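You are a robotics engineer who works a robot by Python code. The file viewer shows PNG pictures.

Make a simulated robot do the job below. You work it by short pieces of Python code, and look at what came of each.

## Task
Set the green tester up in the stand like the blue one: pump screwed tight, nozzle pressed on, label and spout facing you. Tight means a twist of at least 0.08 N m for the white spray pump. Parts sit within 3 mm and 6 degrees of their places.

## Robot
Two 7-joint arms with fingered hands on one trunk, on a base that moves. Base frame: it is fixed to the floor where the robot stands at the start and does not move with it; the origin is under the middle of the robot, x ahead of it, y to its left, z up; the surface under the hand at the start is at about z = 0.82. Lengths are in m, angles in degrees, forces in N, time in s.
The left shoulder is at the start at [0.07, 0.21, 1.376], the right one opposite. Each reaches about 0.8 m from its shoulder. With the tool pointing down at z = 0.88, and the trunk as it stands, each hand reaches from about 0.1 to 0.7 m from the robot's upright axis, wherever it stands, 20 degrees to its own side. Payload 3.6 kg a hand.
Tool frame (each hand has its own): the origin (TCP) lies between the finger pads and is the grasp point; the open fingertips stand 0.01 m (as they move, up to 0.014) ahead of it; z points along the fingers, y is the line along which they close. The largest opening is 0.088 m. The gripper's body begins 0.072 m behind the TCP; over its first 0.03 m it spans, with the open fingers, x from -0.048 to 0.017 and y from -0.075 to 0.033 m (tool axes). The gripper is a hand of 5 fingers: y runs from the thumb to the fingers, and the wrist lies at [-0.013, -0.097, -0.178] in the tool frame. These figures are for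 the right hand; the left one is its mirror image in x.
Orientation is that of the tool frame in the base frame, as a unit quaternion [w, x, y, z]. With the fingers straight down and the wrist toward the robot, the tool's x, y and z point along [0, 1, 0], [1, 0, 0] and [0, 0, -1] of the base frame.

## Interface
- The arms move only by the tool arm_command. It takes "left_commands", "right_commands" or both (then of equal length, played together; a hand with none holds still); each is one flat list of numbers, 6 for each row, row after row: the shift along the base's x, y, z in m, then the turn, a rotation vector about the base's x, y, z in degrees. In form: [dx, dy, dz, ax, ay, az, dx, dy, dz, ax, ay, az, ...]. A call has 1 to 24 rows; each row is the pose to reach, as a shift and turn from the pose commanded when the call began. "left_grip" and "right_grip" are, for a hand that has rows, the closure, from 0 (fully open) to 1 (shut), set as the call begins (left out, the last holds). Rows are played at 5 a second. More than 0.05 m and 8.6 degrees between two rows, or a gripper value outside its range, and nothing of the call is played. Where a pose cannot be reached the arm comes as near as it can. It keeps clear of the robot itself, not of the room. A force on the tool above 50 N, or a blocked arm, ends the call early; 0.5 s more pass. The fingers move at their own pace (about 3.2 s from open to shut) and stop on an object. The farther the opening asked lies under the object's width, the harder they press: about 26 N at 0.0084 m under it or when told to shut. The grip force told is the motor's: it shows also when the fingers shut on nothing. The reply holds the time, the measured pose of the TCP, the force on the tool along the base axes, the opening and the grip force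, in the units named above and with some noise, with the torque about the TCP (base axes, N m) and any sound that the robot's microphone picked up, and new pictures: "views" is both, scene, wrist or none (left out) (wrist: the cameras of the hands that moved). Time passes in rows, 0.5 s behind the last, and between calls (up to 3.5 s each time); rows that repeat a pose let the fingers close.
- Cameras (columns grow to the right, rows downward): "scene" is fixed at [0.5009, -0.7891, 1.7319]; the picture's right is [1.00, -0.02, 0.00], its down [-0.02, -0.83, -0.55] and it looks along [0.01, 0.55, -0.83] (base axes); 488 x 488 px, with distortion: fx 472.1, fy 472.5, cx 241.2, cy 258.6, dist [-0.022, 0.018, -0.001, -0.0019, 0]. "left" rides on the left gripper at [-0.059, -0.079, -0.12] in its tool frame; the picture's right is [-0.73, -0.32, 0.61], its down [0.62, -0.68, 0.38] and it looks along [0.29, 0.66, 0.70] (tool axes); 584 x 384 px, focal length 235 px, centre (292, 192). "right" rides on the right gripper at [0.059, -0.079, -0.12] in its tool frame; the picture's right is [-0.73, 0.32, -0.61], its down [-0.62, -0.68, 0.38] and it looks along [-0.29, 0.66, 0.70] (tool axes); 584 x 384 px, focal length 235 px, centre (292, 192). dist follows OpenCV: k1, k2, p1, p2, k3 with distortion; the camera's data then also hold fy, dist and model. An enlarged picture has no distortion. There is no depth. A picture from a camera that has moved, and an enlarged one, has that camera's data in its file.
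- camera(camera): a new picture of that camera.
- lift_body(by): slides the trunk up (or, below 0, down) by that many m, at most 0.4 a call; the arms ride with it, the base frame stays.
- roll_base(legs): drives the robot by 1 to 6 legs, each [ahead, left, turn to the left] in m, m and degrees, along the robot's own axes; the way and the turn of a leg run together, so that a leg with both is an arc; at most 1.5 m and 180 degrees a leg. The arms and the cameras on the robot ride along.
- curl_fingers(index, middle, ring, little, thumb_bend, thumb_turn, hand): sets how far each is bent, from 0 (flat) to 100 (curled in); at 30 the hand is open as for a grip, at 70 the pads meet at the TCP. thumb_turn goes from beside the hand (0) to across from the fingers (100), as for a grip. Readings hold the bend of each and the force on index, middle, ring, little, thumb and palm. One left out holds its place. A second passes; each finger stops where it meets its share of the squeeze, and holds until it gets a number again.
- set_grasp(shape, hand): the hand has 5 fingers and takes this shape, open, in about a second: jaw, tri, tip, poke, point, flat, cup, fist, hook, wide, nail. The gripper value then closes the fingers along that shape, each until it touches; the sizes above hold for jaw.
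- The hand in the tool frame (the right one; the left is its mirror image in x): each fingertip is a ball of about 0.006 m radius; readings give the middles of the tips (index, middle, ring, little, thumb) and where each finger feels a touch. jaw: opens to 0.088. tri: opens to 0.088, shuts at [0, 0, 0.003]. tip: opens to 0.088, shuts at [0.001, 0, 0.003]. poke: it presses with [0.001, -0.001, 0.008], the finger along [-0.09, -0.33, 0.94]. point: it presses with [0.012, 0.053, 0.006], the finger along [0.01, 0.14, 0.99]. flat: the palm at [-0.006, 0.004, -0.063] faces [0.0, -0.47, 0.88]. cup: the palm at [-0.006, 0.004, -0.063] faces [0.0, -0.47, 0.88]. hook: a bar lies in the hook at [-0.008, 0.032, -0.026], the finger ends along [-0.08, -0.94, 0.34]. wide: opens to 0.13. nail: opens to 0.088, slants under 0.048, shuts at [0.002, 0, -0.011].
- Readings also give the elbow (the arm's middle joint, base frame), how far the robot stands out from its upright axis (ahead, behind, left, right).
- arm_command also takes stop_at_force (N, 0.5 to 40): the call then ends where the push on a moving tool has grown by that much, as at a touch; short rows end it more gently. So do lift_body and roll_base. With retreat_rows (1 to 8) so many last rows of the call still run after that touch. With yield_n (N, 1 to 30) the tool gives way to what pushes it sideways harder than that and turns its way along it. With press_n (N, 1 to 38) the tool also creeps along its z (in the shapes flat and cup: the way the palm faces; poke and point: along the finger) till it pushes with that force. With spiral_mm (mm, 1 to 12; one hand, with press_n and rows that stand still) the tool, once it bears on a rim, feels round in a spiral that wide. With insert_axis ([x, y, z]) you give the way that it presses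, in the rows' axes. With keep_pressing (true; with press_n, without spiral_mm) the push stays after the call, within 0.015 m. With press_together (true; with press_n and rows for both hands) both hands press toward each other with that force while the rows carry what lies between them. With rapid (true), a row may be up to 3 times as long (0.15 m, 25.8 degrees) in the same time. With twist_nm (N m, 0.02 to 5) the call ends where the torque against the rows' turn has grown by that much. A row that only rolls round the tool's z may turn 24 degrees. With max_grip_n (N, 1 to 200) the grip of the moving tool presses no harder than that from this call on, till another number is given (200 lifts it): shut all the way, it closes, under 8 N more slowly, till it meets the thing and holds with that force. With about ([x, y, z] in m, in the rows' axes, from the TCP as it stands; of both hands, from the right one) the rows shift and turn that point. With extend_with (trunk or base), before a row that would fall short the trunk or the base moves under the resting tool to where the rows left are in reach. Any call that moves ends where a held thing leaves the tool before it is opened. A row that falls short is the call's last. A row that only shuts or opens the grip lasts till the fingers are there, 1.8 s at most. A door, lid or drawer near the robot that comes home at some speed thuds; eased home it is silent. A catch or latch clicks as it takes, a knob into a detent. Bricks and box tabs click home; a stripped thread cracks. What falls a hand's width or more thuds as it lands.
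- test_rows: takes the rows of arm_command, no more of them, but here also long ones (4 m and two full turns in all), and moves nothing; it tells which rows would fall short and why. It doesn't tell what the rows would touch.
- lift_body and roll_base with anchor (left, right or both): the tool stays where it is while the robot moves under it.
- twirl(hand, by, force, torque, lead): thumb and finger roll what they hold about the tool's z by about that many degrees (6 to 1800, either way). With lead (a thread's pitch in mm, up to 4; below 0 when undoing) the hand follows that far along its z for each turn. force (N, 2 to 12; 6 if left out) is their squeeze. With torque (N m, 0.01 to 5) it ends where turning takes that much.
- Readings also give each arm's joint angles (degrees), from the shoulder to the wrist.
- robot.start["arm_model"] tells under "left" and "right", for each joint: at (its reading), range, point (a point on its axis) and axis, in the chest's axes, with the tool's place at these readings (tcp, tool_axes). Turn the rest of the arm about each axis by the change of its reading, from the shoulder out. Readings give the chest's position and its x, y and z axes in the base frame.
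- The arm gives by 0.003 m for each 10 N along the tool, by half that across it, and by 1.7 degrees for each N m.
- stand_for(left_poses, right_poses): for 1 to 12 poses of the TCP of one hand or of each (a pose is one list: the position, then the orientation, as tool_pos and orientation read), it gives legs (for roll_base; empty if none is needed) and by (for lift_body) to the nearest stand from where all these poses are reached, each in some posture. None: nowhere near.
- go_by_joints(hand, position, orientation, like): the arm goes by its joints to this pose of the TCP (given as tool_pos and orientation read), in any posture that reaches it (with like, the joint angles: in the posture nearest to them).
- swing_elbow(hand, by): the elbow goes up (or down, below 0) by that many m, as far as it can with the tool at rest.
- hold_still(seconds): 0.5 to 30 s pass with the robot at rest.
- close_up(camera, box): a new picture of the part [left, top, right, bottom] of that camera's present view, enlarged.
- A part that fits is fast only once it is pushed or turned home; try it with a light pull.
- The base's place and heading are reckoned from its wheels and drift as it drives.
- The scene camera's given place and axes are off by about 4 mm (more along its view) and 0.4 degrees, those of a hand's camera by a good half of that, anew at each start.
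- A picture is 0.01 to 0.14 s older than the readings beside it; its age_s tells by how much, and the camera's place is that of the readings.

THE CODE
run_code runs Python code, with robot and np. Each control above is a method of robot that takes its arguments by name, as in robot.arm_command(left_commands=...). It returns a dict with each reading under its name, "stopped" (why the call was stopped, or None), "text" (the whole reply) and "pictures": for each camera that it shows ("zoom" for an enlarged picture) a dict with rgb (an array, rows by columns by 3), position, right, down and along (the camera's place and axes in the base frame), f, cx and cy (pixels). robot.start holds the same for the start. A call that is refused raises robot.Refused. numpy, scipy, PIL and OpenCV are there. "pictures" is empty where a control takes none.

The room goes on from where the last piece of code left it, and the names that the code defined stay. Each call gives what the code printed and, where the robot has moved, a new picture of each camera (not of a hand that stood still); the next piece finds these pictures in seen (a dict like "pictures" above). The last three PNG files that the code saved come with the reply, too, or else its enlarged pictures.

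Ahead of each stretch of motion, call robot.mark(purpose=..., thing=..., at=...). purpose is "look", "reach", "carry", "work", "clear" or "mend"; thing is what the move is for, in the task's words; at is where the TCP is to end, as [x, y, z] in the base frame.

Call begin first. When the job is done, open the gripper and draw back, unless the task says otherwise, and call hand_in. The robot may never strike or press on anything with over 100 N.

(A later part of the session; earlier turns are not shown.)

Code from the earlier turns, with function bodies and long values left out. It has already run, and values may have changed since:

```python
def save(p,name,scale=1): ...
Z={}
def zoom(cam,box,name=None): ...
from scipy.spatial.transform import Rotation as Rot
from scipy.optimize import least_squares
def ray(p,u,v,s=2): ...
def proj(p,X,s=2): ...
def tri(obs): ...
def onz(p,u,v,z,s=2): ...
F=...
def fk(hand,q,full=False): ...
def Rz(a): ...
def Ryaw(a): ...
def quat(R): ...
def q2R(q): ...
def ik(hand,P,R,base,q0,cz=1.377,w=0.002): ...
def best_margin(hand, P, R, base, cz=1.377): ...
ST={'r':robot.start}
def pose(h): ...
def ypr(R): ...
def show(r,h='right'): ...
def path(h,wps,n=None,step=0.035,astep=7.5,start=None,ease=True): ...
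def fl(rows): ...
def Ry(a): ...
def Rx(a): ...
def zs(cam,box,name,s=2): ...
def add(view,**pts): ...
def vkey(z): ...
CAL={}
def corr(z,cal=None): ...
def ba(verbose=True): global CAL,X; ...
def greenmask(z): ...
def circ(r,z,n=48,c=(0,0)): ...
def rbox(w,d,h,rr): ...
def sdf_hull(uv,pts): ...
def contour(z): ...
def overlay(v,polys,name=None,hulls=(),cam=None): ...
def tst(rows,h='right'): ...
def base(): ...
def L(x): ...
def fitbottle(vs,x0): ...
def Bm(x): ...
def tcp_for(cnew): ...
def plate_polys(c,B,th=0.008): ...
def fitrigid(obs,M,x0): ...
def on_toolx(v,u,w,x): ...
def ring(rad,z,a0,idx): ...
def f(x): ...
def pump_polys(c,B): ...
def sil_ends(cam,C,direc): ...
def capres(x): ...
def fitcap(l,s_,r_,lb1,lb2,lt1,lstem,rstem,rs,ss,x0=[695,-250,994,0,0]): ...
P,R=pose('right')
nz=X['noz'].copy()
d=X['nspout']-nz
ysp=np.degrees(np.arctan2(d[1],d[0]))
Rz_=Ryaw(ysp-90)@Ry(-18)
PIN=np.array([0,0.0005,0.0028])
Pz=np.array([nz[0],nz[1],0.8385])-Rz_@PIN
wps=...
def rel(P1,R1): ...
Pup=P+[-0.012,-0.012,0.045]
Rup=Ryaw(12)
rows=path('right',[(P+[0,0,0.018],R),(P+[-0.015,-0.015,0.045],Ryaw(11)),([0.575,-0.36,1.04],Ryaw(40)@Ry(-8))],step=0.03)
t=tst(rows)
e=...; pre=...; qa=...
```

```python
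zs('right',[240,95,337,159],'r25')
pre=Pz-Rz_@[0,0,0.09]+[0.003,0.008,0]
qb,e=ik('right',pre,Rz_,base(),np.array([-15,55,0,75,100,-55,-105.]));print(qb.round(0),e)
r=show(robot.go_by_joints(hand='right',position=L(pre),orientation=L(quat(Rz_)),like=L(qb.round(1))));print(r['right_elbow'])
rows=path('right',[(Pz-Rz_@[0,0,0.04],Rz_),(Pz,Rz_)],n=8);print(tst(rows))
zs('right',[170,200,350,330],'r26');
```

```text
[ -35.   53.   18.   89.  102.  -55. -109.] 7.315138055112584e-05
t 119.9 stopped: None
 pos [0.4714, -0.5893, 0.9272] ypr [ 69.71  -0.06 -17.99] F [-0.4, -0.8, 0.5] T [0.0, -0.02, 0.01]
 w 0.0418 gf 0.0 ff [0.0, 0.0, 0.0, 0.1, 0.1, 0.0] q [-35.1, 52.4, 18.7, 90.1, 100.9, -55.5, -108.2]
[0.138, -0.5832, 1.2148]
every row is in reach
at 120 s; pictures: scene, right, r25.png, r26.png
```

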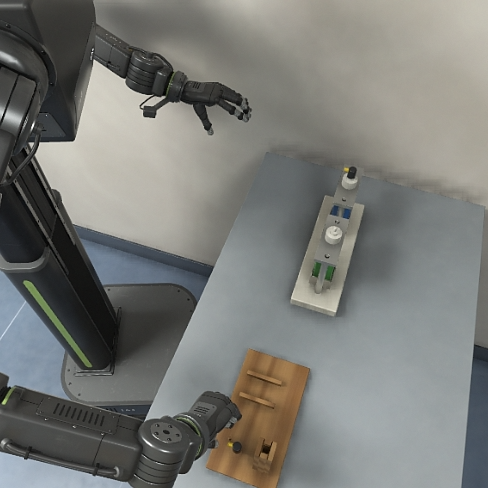

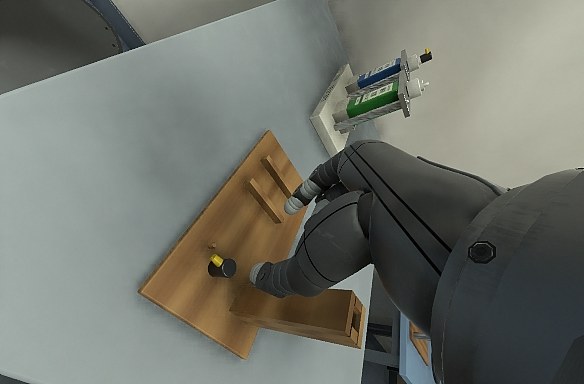

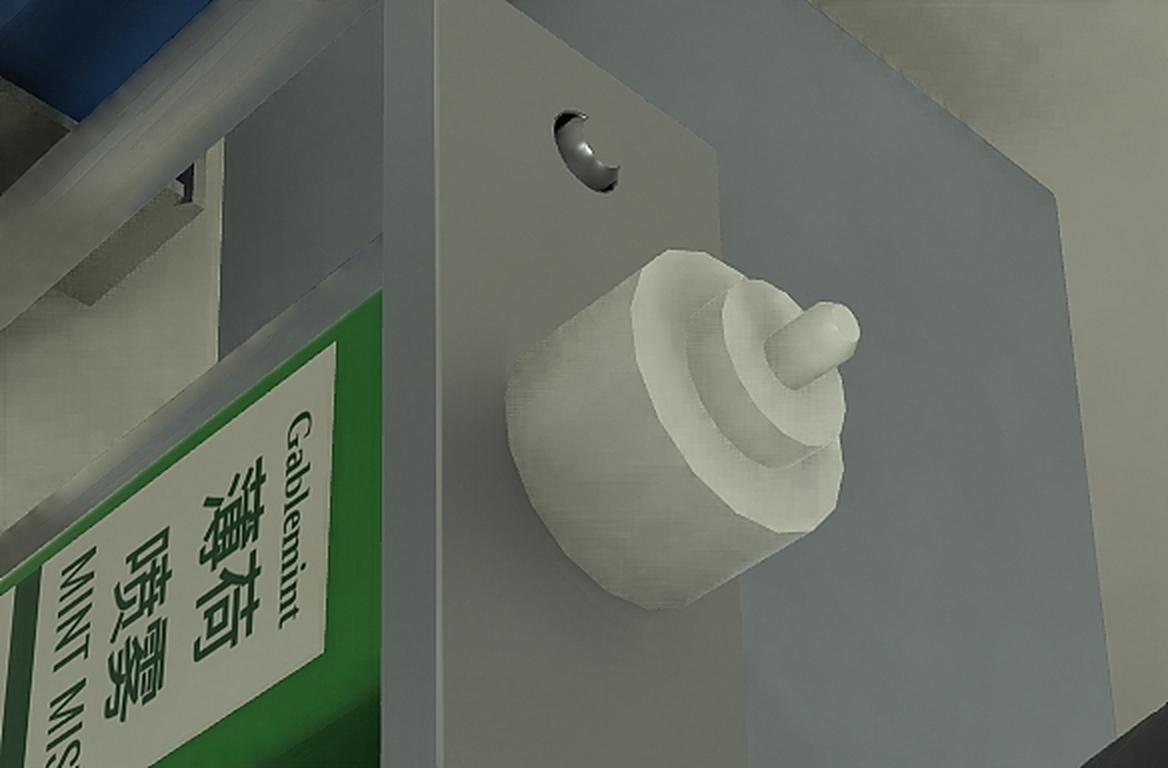

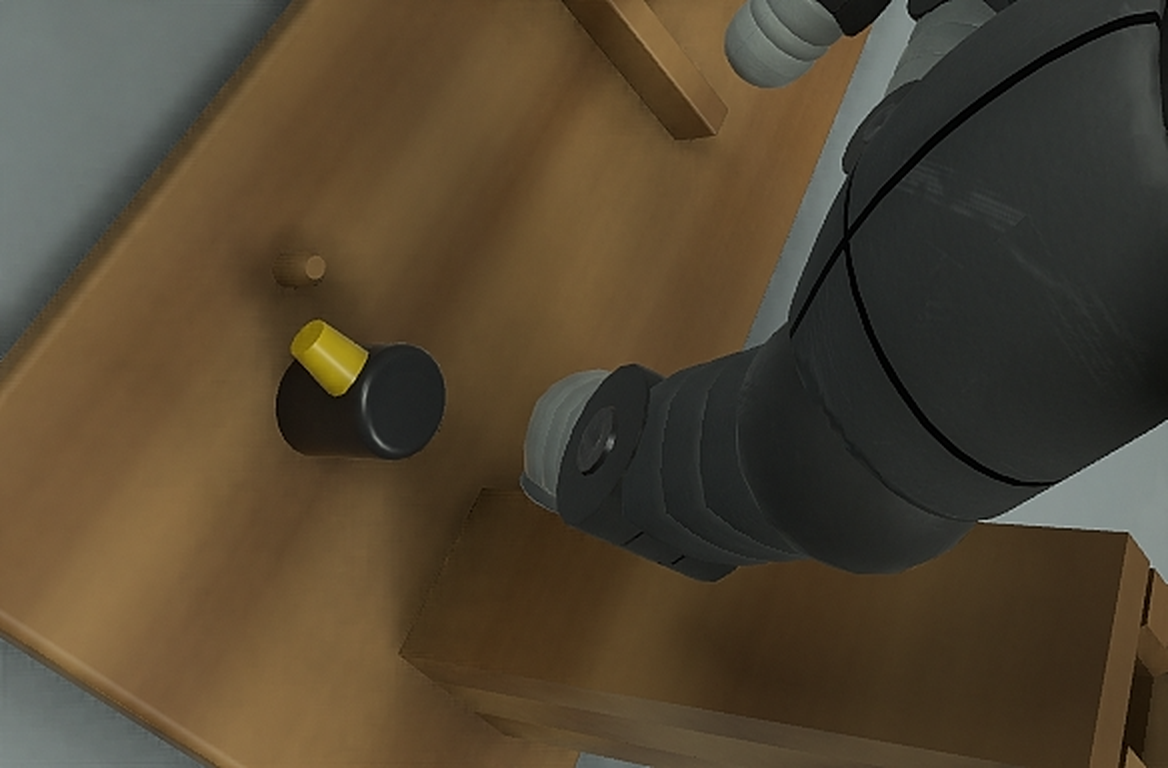

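```python
add('r26',noz=(404,401),peg=(316,267),nspout=(308,337),blk_FRb=(400,654))
add('r25',stem2=(843,321));add('l25',stem2=(685,407));add('s25',stem2=(485,519))
import io,contextlib
with contextlib.redirect_stdout(io.StringIO()): ba([])
for k in ['noz','nspout','stem2']: print(k,X[k],[round(float(np.linalg.norm(proj(corr(o[0]),X[k])-o[1:])),1) for o in F[k]])
nz=X['noz'];Pz=np.array([nz[0],nz[1],0.8385])-Rz_@PIN
rows=path('right',[(Pz-Rz_@[0,0,0.05],Rz_),(Pz-Rz_@[0,0,0.018],Rz_)],n=6)
robot.mark(purpose='reach',thing='nozzle',at=L(Pz))
r=show(robot.arm_command(right_commands=fl(rows),right_grip=0.65))
r=show(robot.arm_command(right_commands=fl(path('right',[(Pz,Rz_)],n=4)),stop_at_force=4));print(r['right_fingertips'],Rz_.T@(Pz-pose('right')[0]))
zs('right',[215,180,345,300],'r27');zs('scene',[200,400,285,485],'s27');
```

```text
noz [ 0.496  -0.6053  0.8479] [1.0, 1.5, 0.7, 0.8, 0.7]
nspout [ 0.4803 -0.5995  0.8423] [0.7, 1.2, 0.8, 0.6, 0.5]
stem2 [ 0.6944 -0.2516  1.0148] [0.9, 0.6, 1.4]
t 121.5 stopped: None
 pos [0.4889, -0.6026, 0.8587] ypr [ 69.49  -0.08 -17.88] F [-0.6, 0.2, 0.2] T [0.01, 0.02, -0.01]
 w 0.0307 gf 0.0 ff [0.0, 0.0, 0.0, 0.1, 0.1, 0.0] q [-17.4, 47.1, 7.1, 69.8, 99.4, -57.8, -120.1]
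{"right joints allow a turn about the tool's z of": [60.0, -210.0]}
t 122.9 stopped: None
 pos [0.4966, -0.6065, 0.8397] ypr [ 69.95  -0.01 -17.87] F [-0.1, 0.2, -0.3] T [-0.01, 0.03, 0.02]
 w 0.0307 gf 0.1 ff [0.0, 0.0, 0.0, 0.1, 0.0, 0.0] q [-12.0, 45.3, 4.7, 62.9, 98.8, -59.1, -124.2]
{"right joints allow a turn about the tool's z of": [70.0, -210.0]}
[[0.0005, 0.0203, 0.0027], [-0.0076, -0.0023, -0.0391], [-0.0208, -0.0055, -0.0465], [-0.0306, -0.0074, -0.052], [0.0, -0.022, 0.0019]] [ 0.0013  0.0004 -0.0019]
at 123 s; pictures: scene, right, r27.png, s27.png
```

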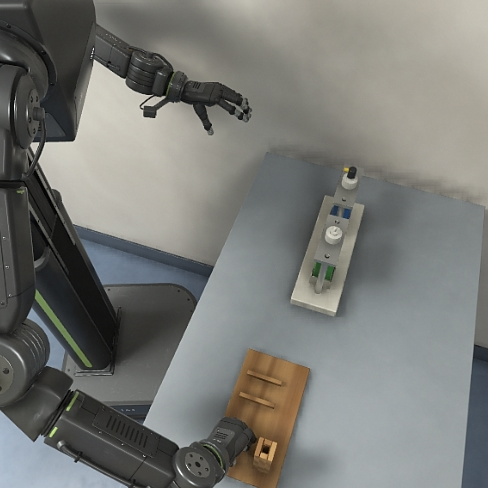

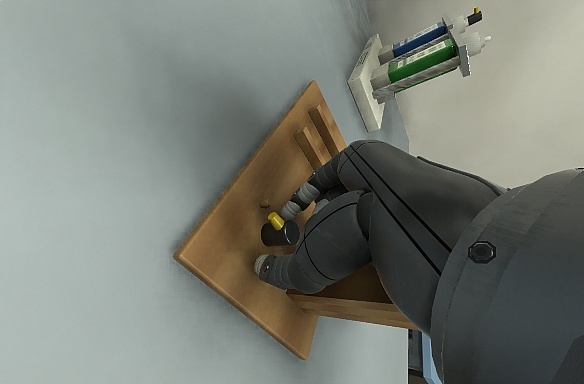

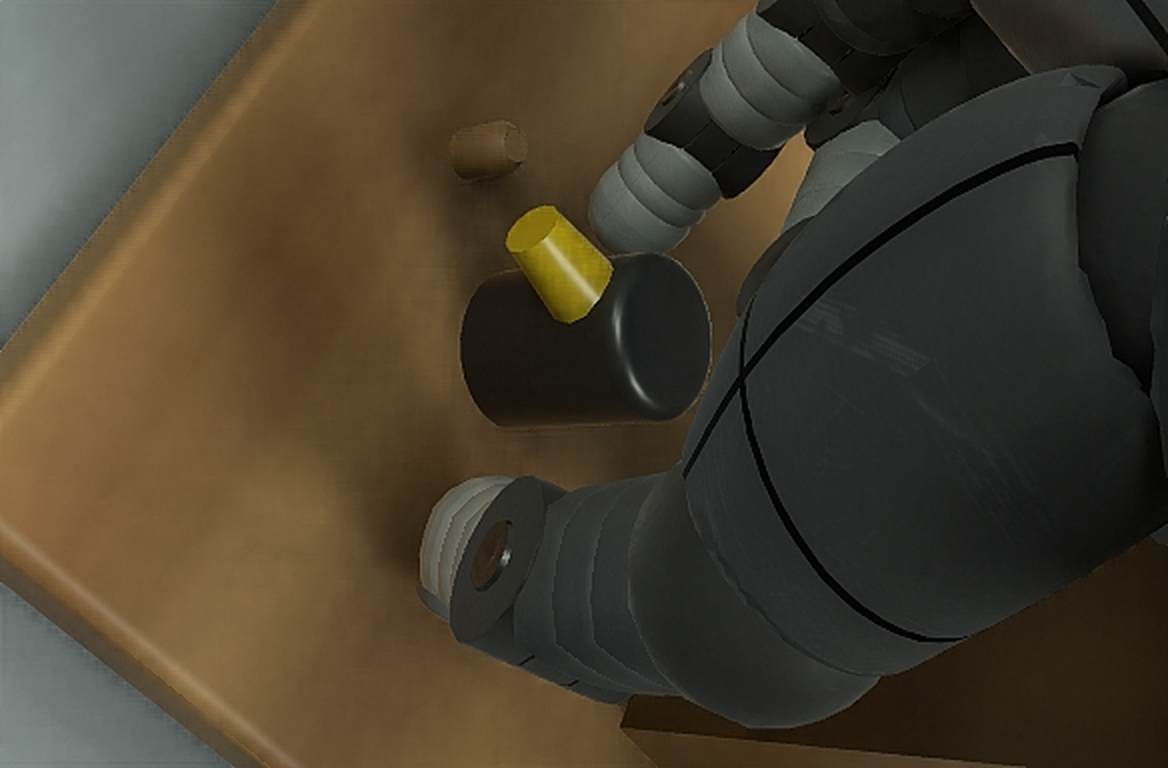

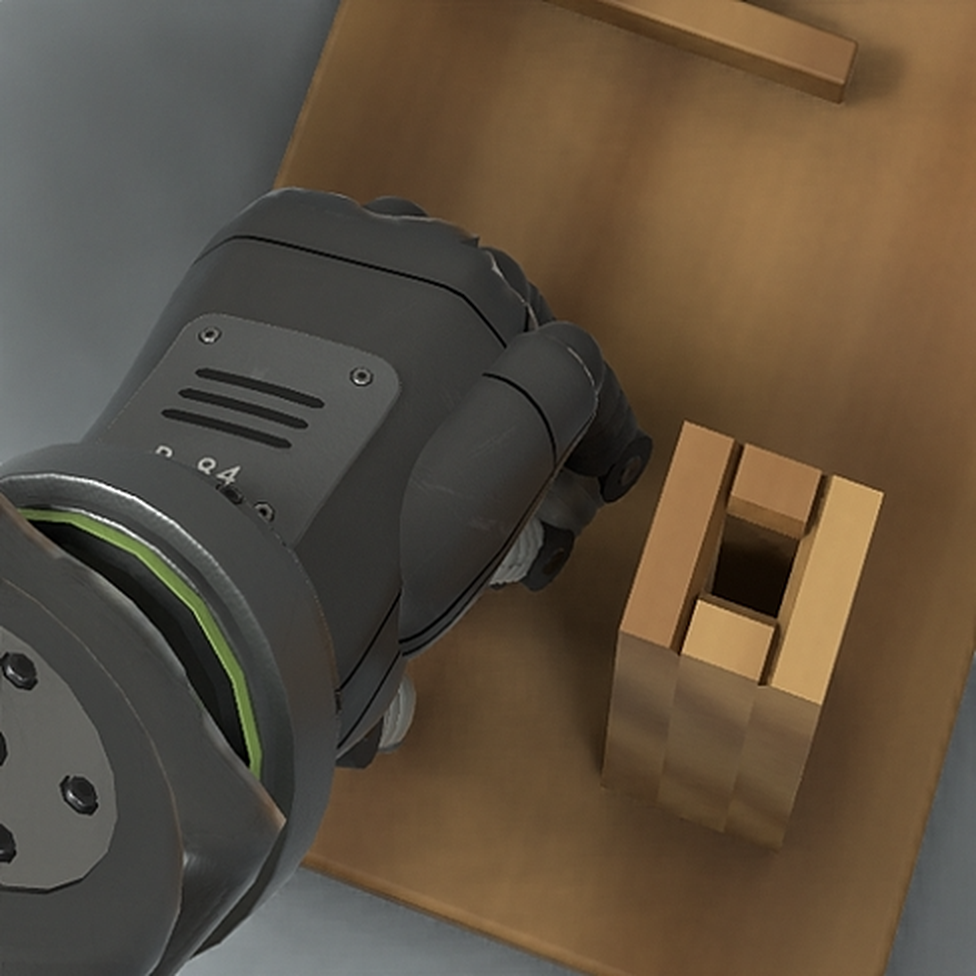

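```python
add('r27',noz=(664,335),nspout=(533,230),peg=(517,145),blk_FRb=(620,728))
with contextlib.redirect_stdout(io.StringIO()): ba([])
for k in ['noz','nspout']: print(k,X[k],[round(float(np.linalg.norm(proj(corr(o[0]),X[k])-o[1:])),1) for o in F[k]])
def true_tcp(v):
    z=Z[v];P,R=z['tcp'];c1=corr(v);cal={k:CAL[k] for k in ['right','drift']};c0=corr(v,cal)
    A0=np.array([c0['right'],c0['down'],c0['along']]).T;A1=np.array([c1['right'],c1['down'],c1['along']]).T
    D=A1@np.linalg.inv(A0);return c1['position']+D@(P-c0['position']),D@R
Pt,Rt=true_tcp('r27');print(Pt,pose('right')[0])
pin=Pt+Rt@[0.0002,-0.0008,0.0025];print(pin,Ryaw(ysp-90).T@(X['noz']-pin))
```

```text
noz [ 0.4964 -0.6054  0.8488] [1.2, 1.5, 1.2, 1.2, 0.7, 0.7]
nspout [ 0.4806 -0.5995  0.8433] [0.5, 1.2, 0.8, 0.8, 0.7, 1.5]
[ 0.4959 -0.606   0.8394] [ 0.4966 -0.6065  0.8397]
[ 0.4962 -0.607   0.8369] [ 0.0003  0.0016 -0.0119]
at 123 s; pictures: none, as the robot has not moved
```

```python
r=show(robot.arm_command(right_commands=[0.0002,0.0003,0.0018,0,0,0]*5,right_grip=0.98,max_grip_n=14));print(r['right_fingertips'])
zs('right',[215,180,345,300],'r28');
```

```text
t 124.5 stopped: None
 pos [0.4964, -0.6054, 0.8418] ypr [ 69.95  -0.01 -17.87] F [0.0, 0.0, -0.2] T [-0.01, -0.03, -0.04]
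 w 0.0136 gf 14.0 ff [12.6, 0.1, 0.0, 0.0, 12.5, 0.1] q [-12.5, 45.4, 4.8, 63.7, 98.8, -58.9, -123.7]
{'left_mean force': [-0.24, 0.04, 0.14], 'right_mean force': [0.25, 0.1, 0.32], 'right_touch': [[-0.0002, 0.0093, 0.0029], None, None, None, [-0.0005, -0.0082, 0.0019]], "right joints allow a turn about the tool's z of": [70.0, -210.0]}
[[0.0003, 0.0119, 0.0031], [-0.0069, -0.0024, -0.0439], [-0.0204, -0.0068, -0.0502], [-0.0299, -0.0067, -0.0553], [-0.0002, -0.012, 0.0018]]
at 125 s; pictures: scene, right, r28.png
```

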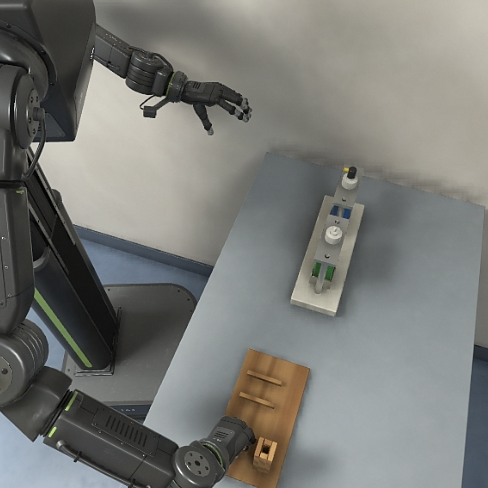

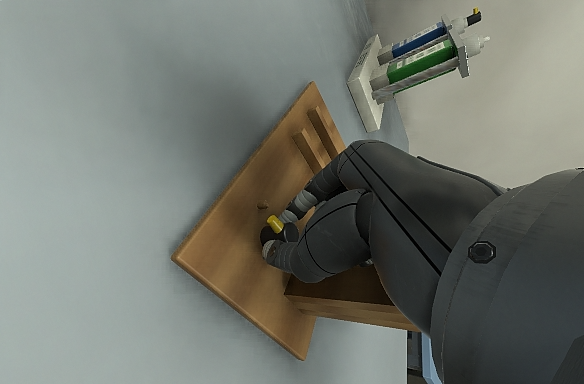

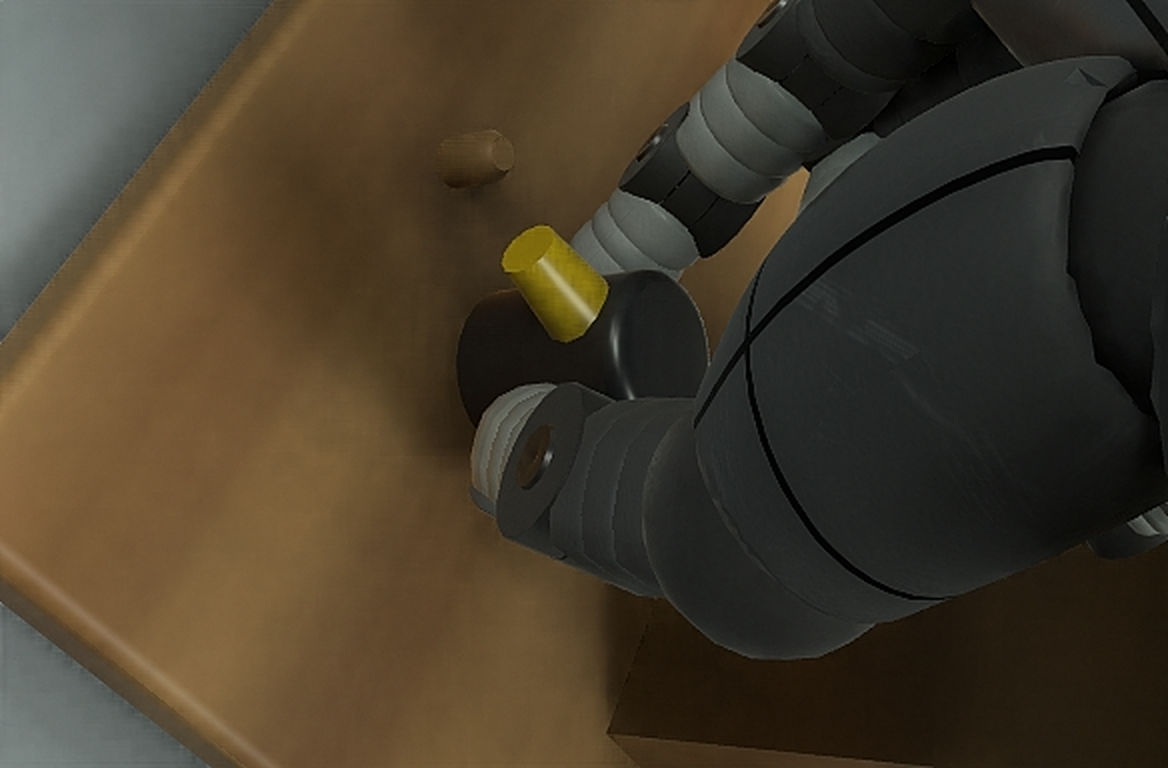

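```python
P,R=pose('right');sm=X['stem2'];print(sm)
Rn=Rz(-0.7)@R
Pn=np.array([sm[0],sm[1],sm[2]+0.006+0.011])-Rn@PIN
rows=path('right',[(P+[0,0,0.016],R),(P+[-0.004,0.02,0.07],R),([0.56,-0.42,1.02],Rn),(Pn+[-0.03,-0.03,0.018],Rn),(Pn,Rn)],step=0.028)
t=tst(rows);print(len(rows),t)
if t.startswith('every'):
    robot.mark(purpose='carry',thing='nozzle',at=L(Pn-[0,0,0.014]))
    r=show(robot.arm_command(right_commands=fl(rows)));print(r['right_elbow'],pose('right')[0]-Pn)
    zs('right',[215,180,345,300],'r29');zs('left',[370,30,467,94],'l29');zs('scene',[295,185,376,266],'s29');
```

```text
[ 0.6945 -0.2513  1.0156]
20 every row is in reach
t 129.0 stopped: None
 pos [0.6931, -0.2501, 1.0355] ypr [ 69.32   0.24 -17.93] F [0.0, 0.5, -1.5] T [0.02, 0.02, -0.04]
 w 0.0128 gf 13.9 ff [11.9, 0.0, 0.0, 0.1, 11.9, 0.1] q [28.3, 29.3, -32.6, 99.8, 48.9, -67.6, -41.1]
{'right_touch': [[0.0002, 0.0087, 0.0027], None, None, None, [0.0002, -0.0081, 0.0035]], "right joints allow a turn about the tool's z of": [90.0, -170.0]}
[0.3708, -0.4743, 1.1463] [-0.0004  0.0014  0.0003]
at 129 s; pictures: scene, right, r29.png, l29.png, s29.png
```

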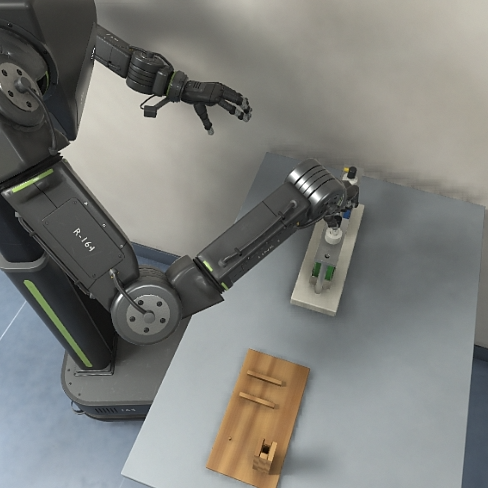

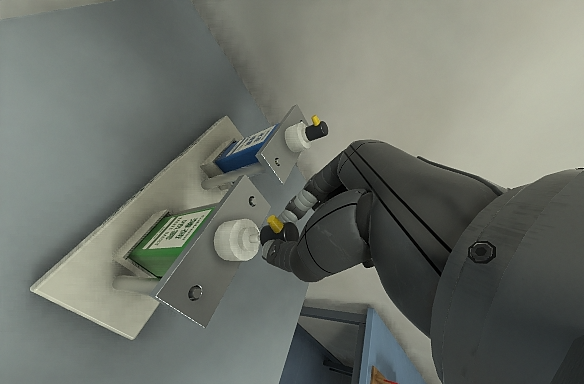

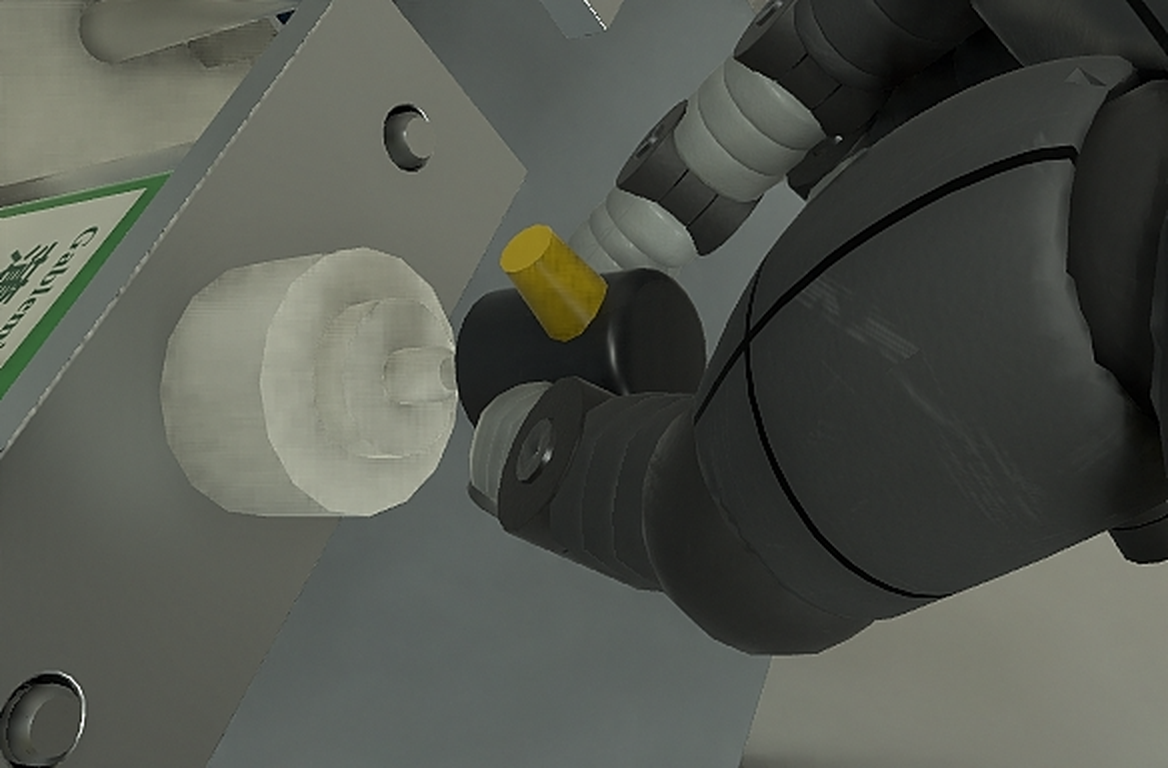

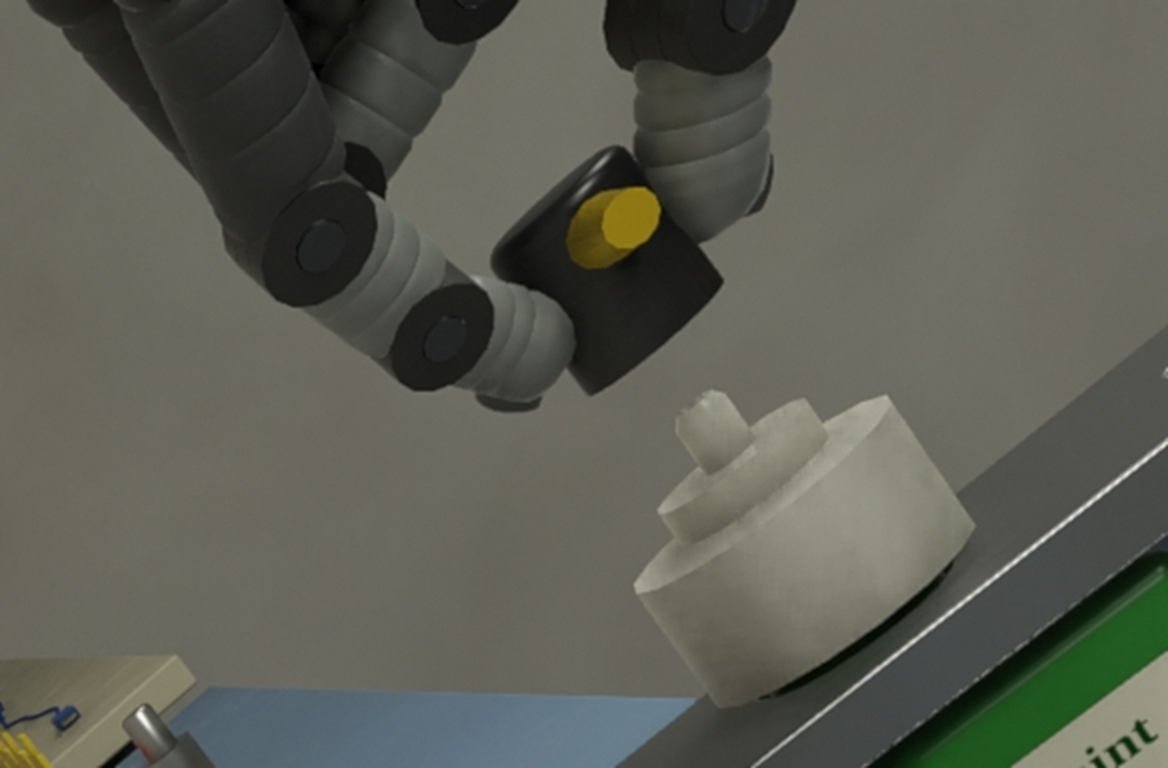

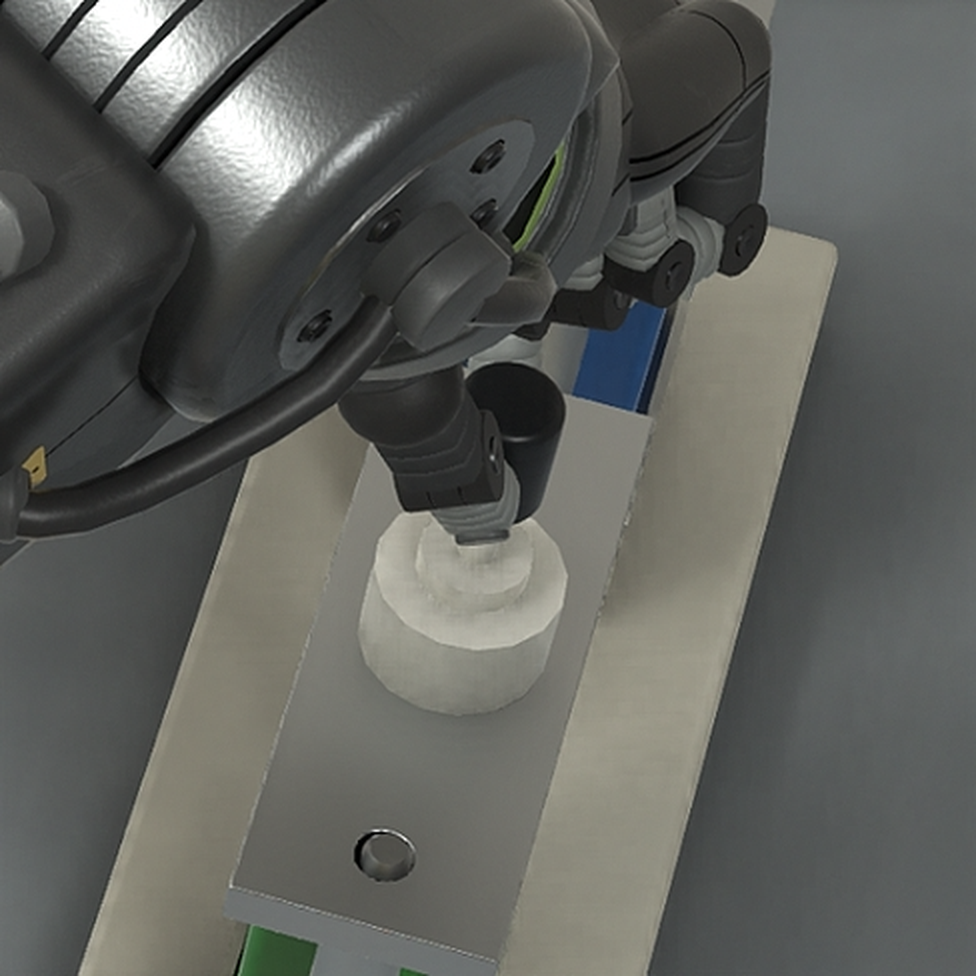

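```python
def nozmodel(rn=.0085,h=.020,rr=.002):
    return np.concatenate([circ(rn,0,64)]+[circ(rn-rr+rr*np.cos(a),h-rr+rr*np.sin(a),64) for a in np.linspace(0,np.pi/2,6)])
def fitnoz(obs,x0,anchor):
    CC={v:corr(v) for v in obs};OF={v:(np.array(obs[v]['anchor'])-proj(CC[v],anchor) if 'anchor' in obs[v] else np.array(obs[v].get('off',[0,0.]))) for v in obs}
    def res(x):
        B=Ry(x[3])@Rx(x[4])@Rz(x[5]);c=x[:3]/1000;M=nozmodel(x[6]/1000,x[7]/1000)@B.T+c;out=[[(x[6]-8.5)*5,(x[7]-20)*3]]
        for v,o in obs.items():
            if 'sil' in o: out.append(sdf_hull(proj(CC[v],M)+OF[v],np.array(o['sil'],float)))
            if 'spout' in o: out.append(proj(CC[v],B@[.0168,0,x[7]/1000-.0055]+c)+OF[v]-o['spout'])
        return np.concatenate(out)
    s=least_squares(res,x0,loss='soft_l1');print(s.x,s.fun.round(1),OF);return s.x
obs={'r29':dict(anchor=(450,372),spout=(527,249),sil=[(456,362),(467,315),(500,290),(630,269),(680,288),(705,350),(465,405)]),
     'l29':dict(anchor=(693,401),spout=(631,218),sil=[(576,377),(590,395),(660,346),(723,282),(708,256),(500,277),(491,260),(555,189),(613,146),(628,151)]),
     's29':dict(off=np.array([485,519])-proj(corr('s25'),sm),sil=[(565,405),(556,455),(546,492),(530,517),(515,362),(548,373),(480,370)])}
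xn=fitnoz(obs,[694.5,-251,1022,0,0,159,8.5,20],sm);print(xn[:3]/1000-sm)
```

```text
[ 694.1669 -251.5781 1024.7923   -0.3229   -2.1707  160.1196    8.3353   20.6227] [-0.8  1.9 -1.4 -0.5  0.7 -0.3  0.4  2.1 -2.7 -1.1 -0.6 -1.2  1.9  0.8  1.6  2.1 -1.1  0.1 -2.3 -0.1  0.1 -1.3 -4.6 -1.1 -0.4 -0.7 -0.2  1.9  3.  -0. ] {'r29': array([ 3.1066, -3.3935]), 'l29': array([-1.4793, 12.9593]), 's29': array([-1.1193, -0.1963])}
[-0.0003 -0.0002  0.0092]
at 129 s; pictures: none, as the robot has not moved
```

```python
P,R=pose('right');c=xn[:3]/1000;D=Rz(-1.0)@Rx(1.6)
Pn=sm+[0,0,0.0025]+D@(P-c)
r=show(robot.arm_command(right_commands=fl(path('right',[(Pn+[0,0,0.003],D@R),(Pn,D@R)],n=4)),max_grip_n=22,right_grip=1.0))
zs('right',[215,180,345,300],'r30');zs('left',[370,30,467,94],'l30');zs('scene',[295,185,376,266],'s30');
```

```text
t 130.2 stopped: None
 pos [0.694, -0.2505, 1.0301] ypr [ 68.49  -1.19 -17.34] F [-0.5, -0.3, -0.2] T [0.01, -0.01, -0.02]
 w 0.0118 gf 21.6 ff [19.7, 0.1, 0.0, 0.1, 19.6, 0.1] q [27.3, 29.2, -32.0, 98.9, 49.4, -65.6, -41.4]
{'right_touch': [[0.0009, 0.0083, 0.0032], None, None, None, [-0.0001, -0.0079, 0.001]], "right joints allow a turn about the tool's z of": [90.0, -170.0]}
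at 130 s; pictures: scene, right, r30.png, l30.png, s30.png
```

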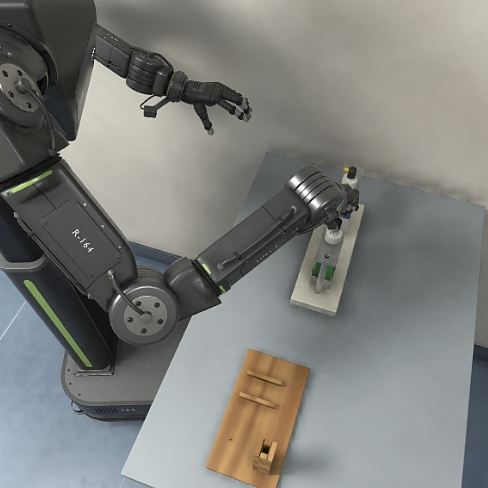

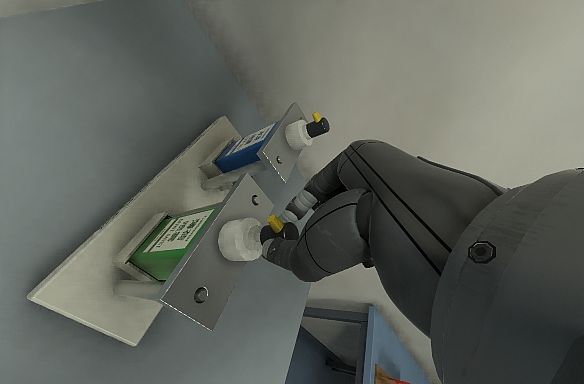

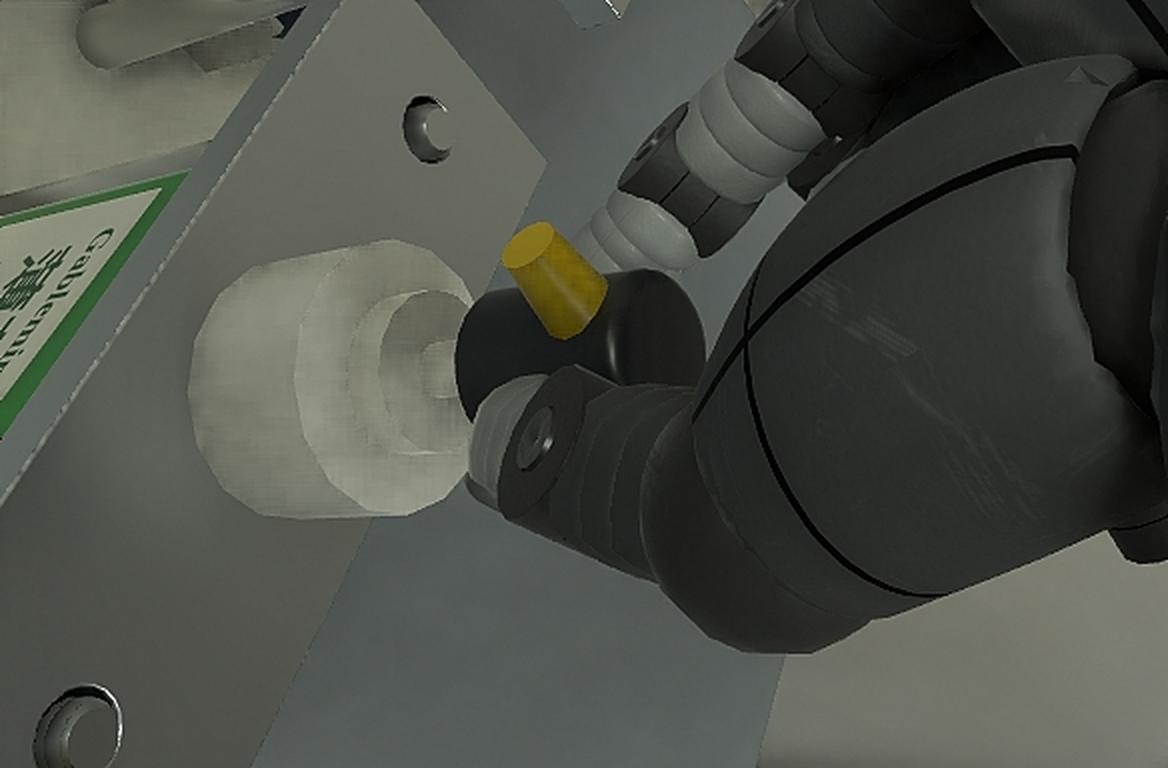

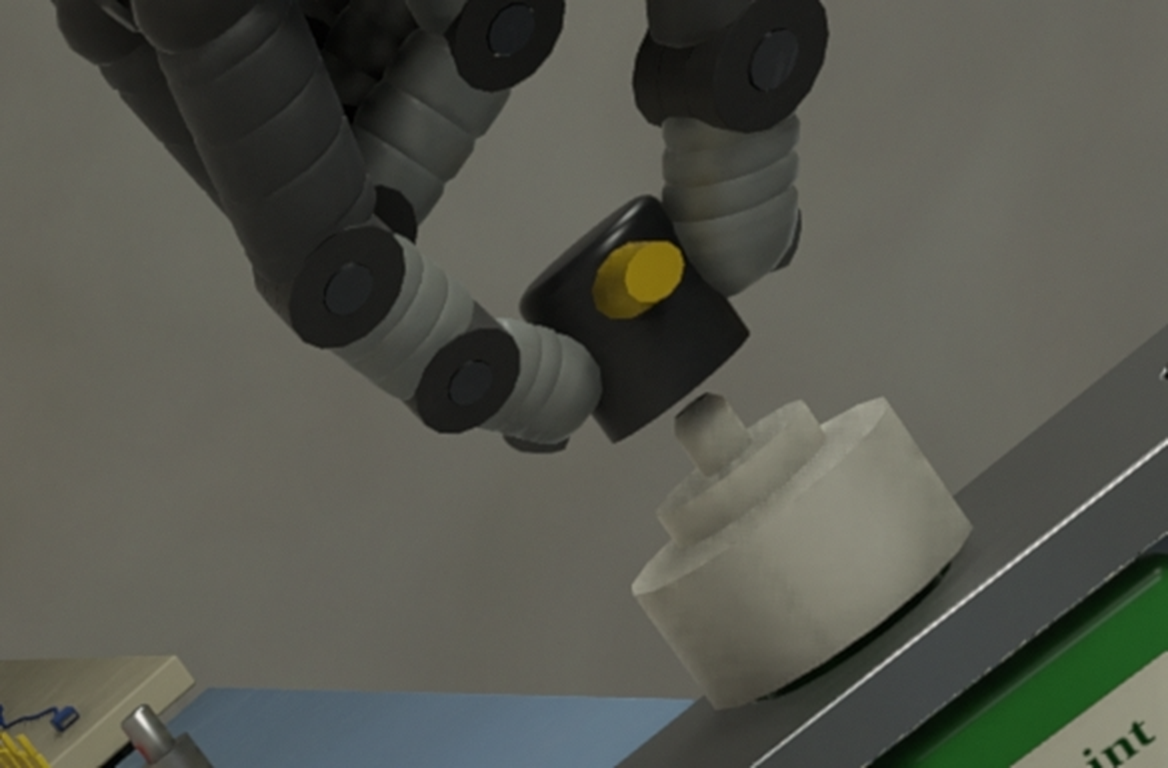

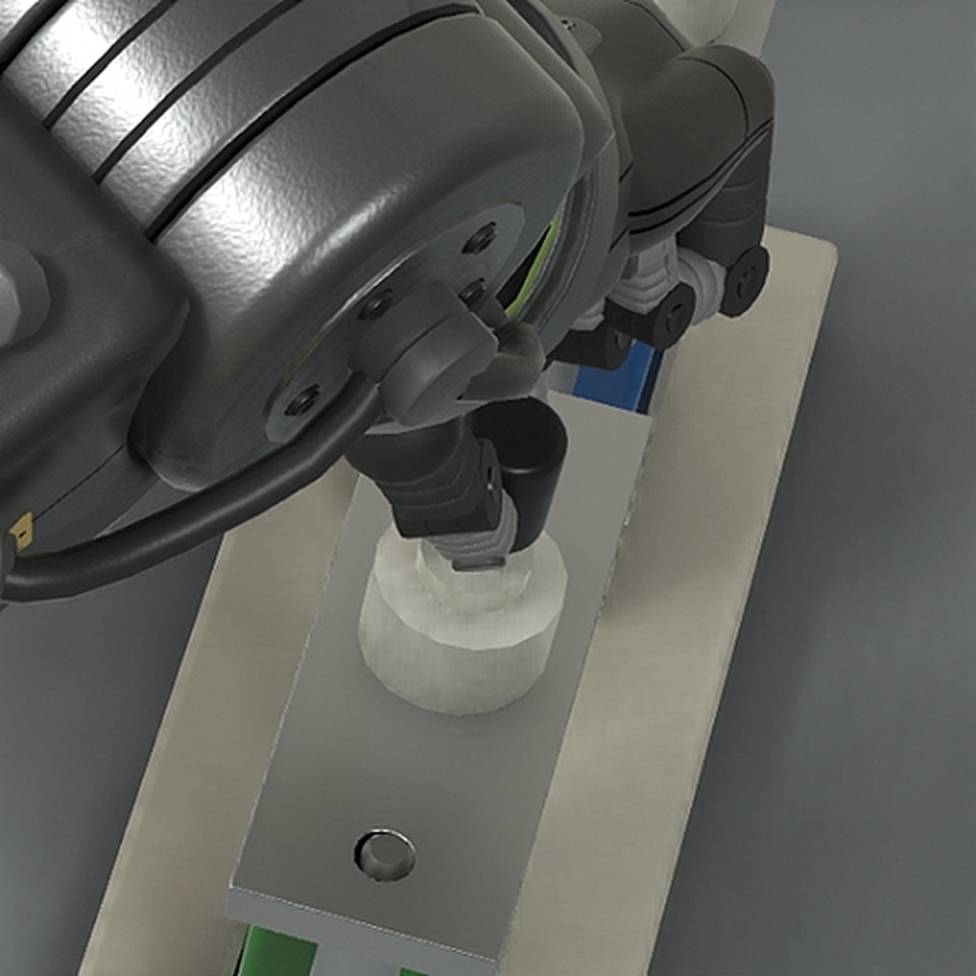

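```python
capc=sm-[0,0,0.014]
o29=np.array([359,382])-proj(corr('r29'),capc);print(o29)
offr=np.array([393,378])-proj(corr('r30'),capc)-o29+np.array([3.1,-3.4])
pc=onz(corr('r29'),527-3.1,174+3.4,sm[2]-0.0355);offr2=np.array([547,163])-proj(corr('r30'),pc);print(offr,offr2)
obs={'r30':dict(off=(offr+offr2)/2,spout=(528,245),sil=[(455,360),(466,314),(500,289),(630,269),(680,288),(705,350),(465,405)]),
     'l30':dict(anchor=(692,403),spout=(654,272),sil=[(601,424),(614,443),(680,397),(749,333),(735,307),(528,320),(520,303),(585,235),(646,196),(660,201)]),
     's30':dict(off=np.array([485,519])-proj(corr('s25'),sm),sil=[(567,438),(557,487),(546,522),(528,547),(520,396),(550,407)])}
xn=fitnoz(obs,xn-[0,0,6,0,0,0,0,0],sm);print(xn[:3]/1000-sm)
```

```text
[-1.6011 -0.1526]
[-7.4996 -3.4463] [-4.078  -7.5155]
[ 695.3155 -251.9063 1018.0465   -0.5042   -0.4499  157.1831    8.446    20.4518] [-0.3  1.4  1.7  2.3  0.6 -1.  -0.5  1.3 -0.4  1.5 -0.9 -1.1  2.1 -2.  -0.6  0.4 -1.7  2.3  1.2 -0.  -0.8  0.2 -2.   0.3  0.6 -0.8 -0.3 -0.7  1.6] {'r30': array([-5.7888, -5.4809]), 'l30': array([ 0.1525, 12.9193]), 's30': array([-1.1193, -0.1963])}
[ 0.0008 -0.0006  0.0025]
at 130 s; pictures: none, as the robot has not moved
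```

```python
P,R=pose('right');Z0=P[2]
robot.mark(purpose='work',thing='nozzle',at=L(P+[-0.0007,0.0005,-0.0105]))
rows=np.array([[-0.0007,0.0005,-dz,0,0,1.0] for dz in [0.0003,0.0012,0.0022,0.0032,0.0044,0.0056,0.0068,0.008,0.0092,0.0104,0.0116,0.0128]])
r=show(robot.arm_command(right_commands=fl(rows),stop_at_force=4));print(Z0-pose('right')[0][2])
zs('right',[215,180,345,300],'r31');zs('left',[370,30,467,94],'l31');zs('scene',[295,185,376,266],'s31');
```

```text
t 132.3 stopped: stopped in row 8 (right hand): the force on the tool changed by as much as was asked; the commanded pose now lies on the row's line, as far along as the tool got
 pos [0.6936, -0.2504, 1.024] ypr [ 69.07  -1.11 -17.34] F [-0.7, -0.6, -0.3] T [0.01, 0.01, -0.03]
 w 0.0117 gf 22.5 ff [20.0, 0.1, 0.1, 0.0, 20.1, 0.0] q [27.2, 29.1, -32.3, 98.2, 49.7, -65.1, -42.3]
{'right_touch': [[0.0002, 0.0088, 0.0035], None, None, None, [0.0001, -0.0078, 0.0018]], "right joints allow a turn about the tool's z of": [90.0, -170.0], 'stopped in row 8 (right hand)': "the force on the tool changed by as much as was asked; the commanded pose now lies on the row's line, as far along as the tool got"}
0.006099999999999994
at 132 s; pictures: scene, right, r31.png, l31.png, s31.png
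```

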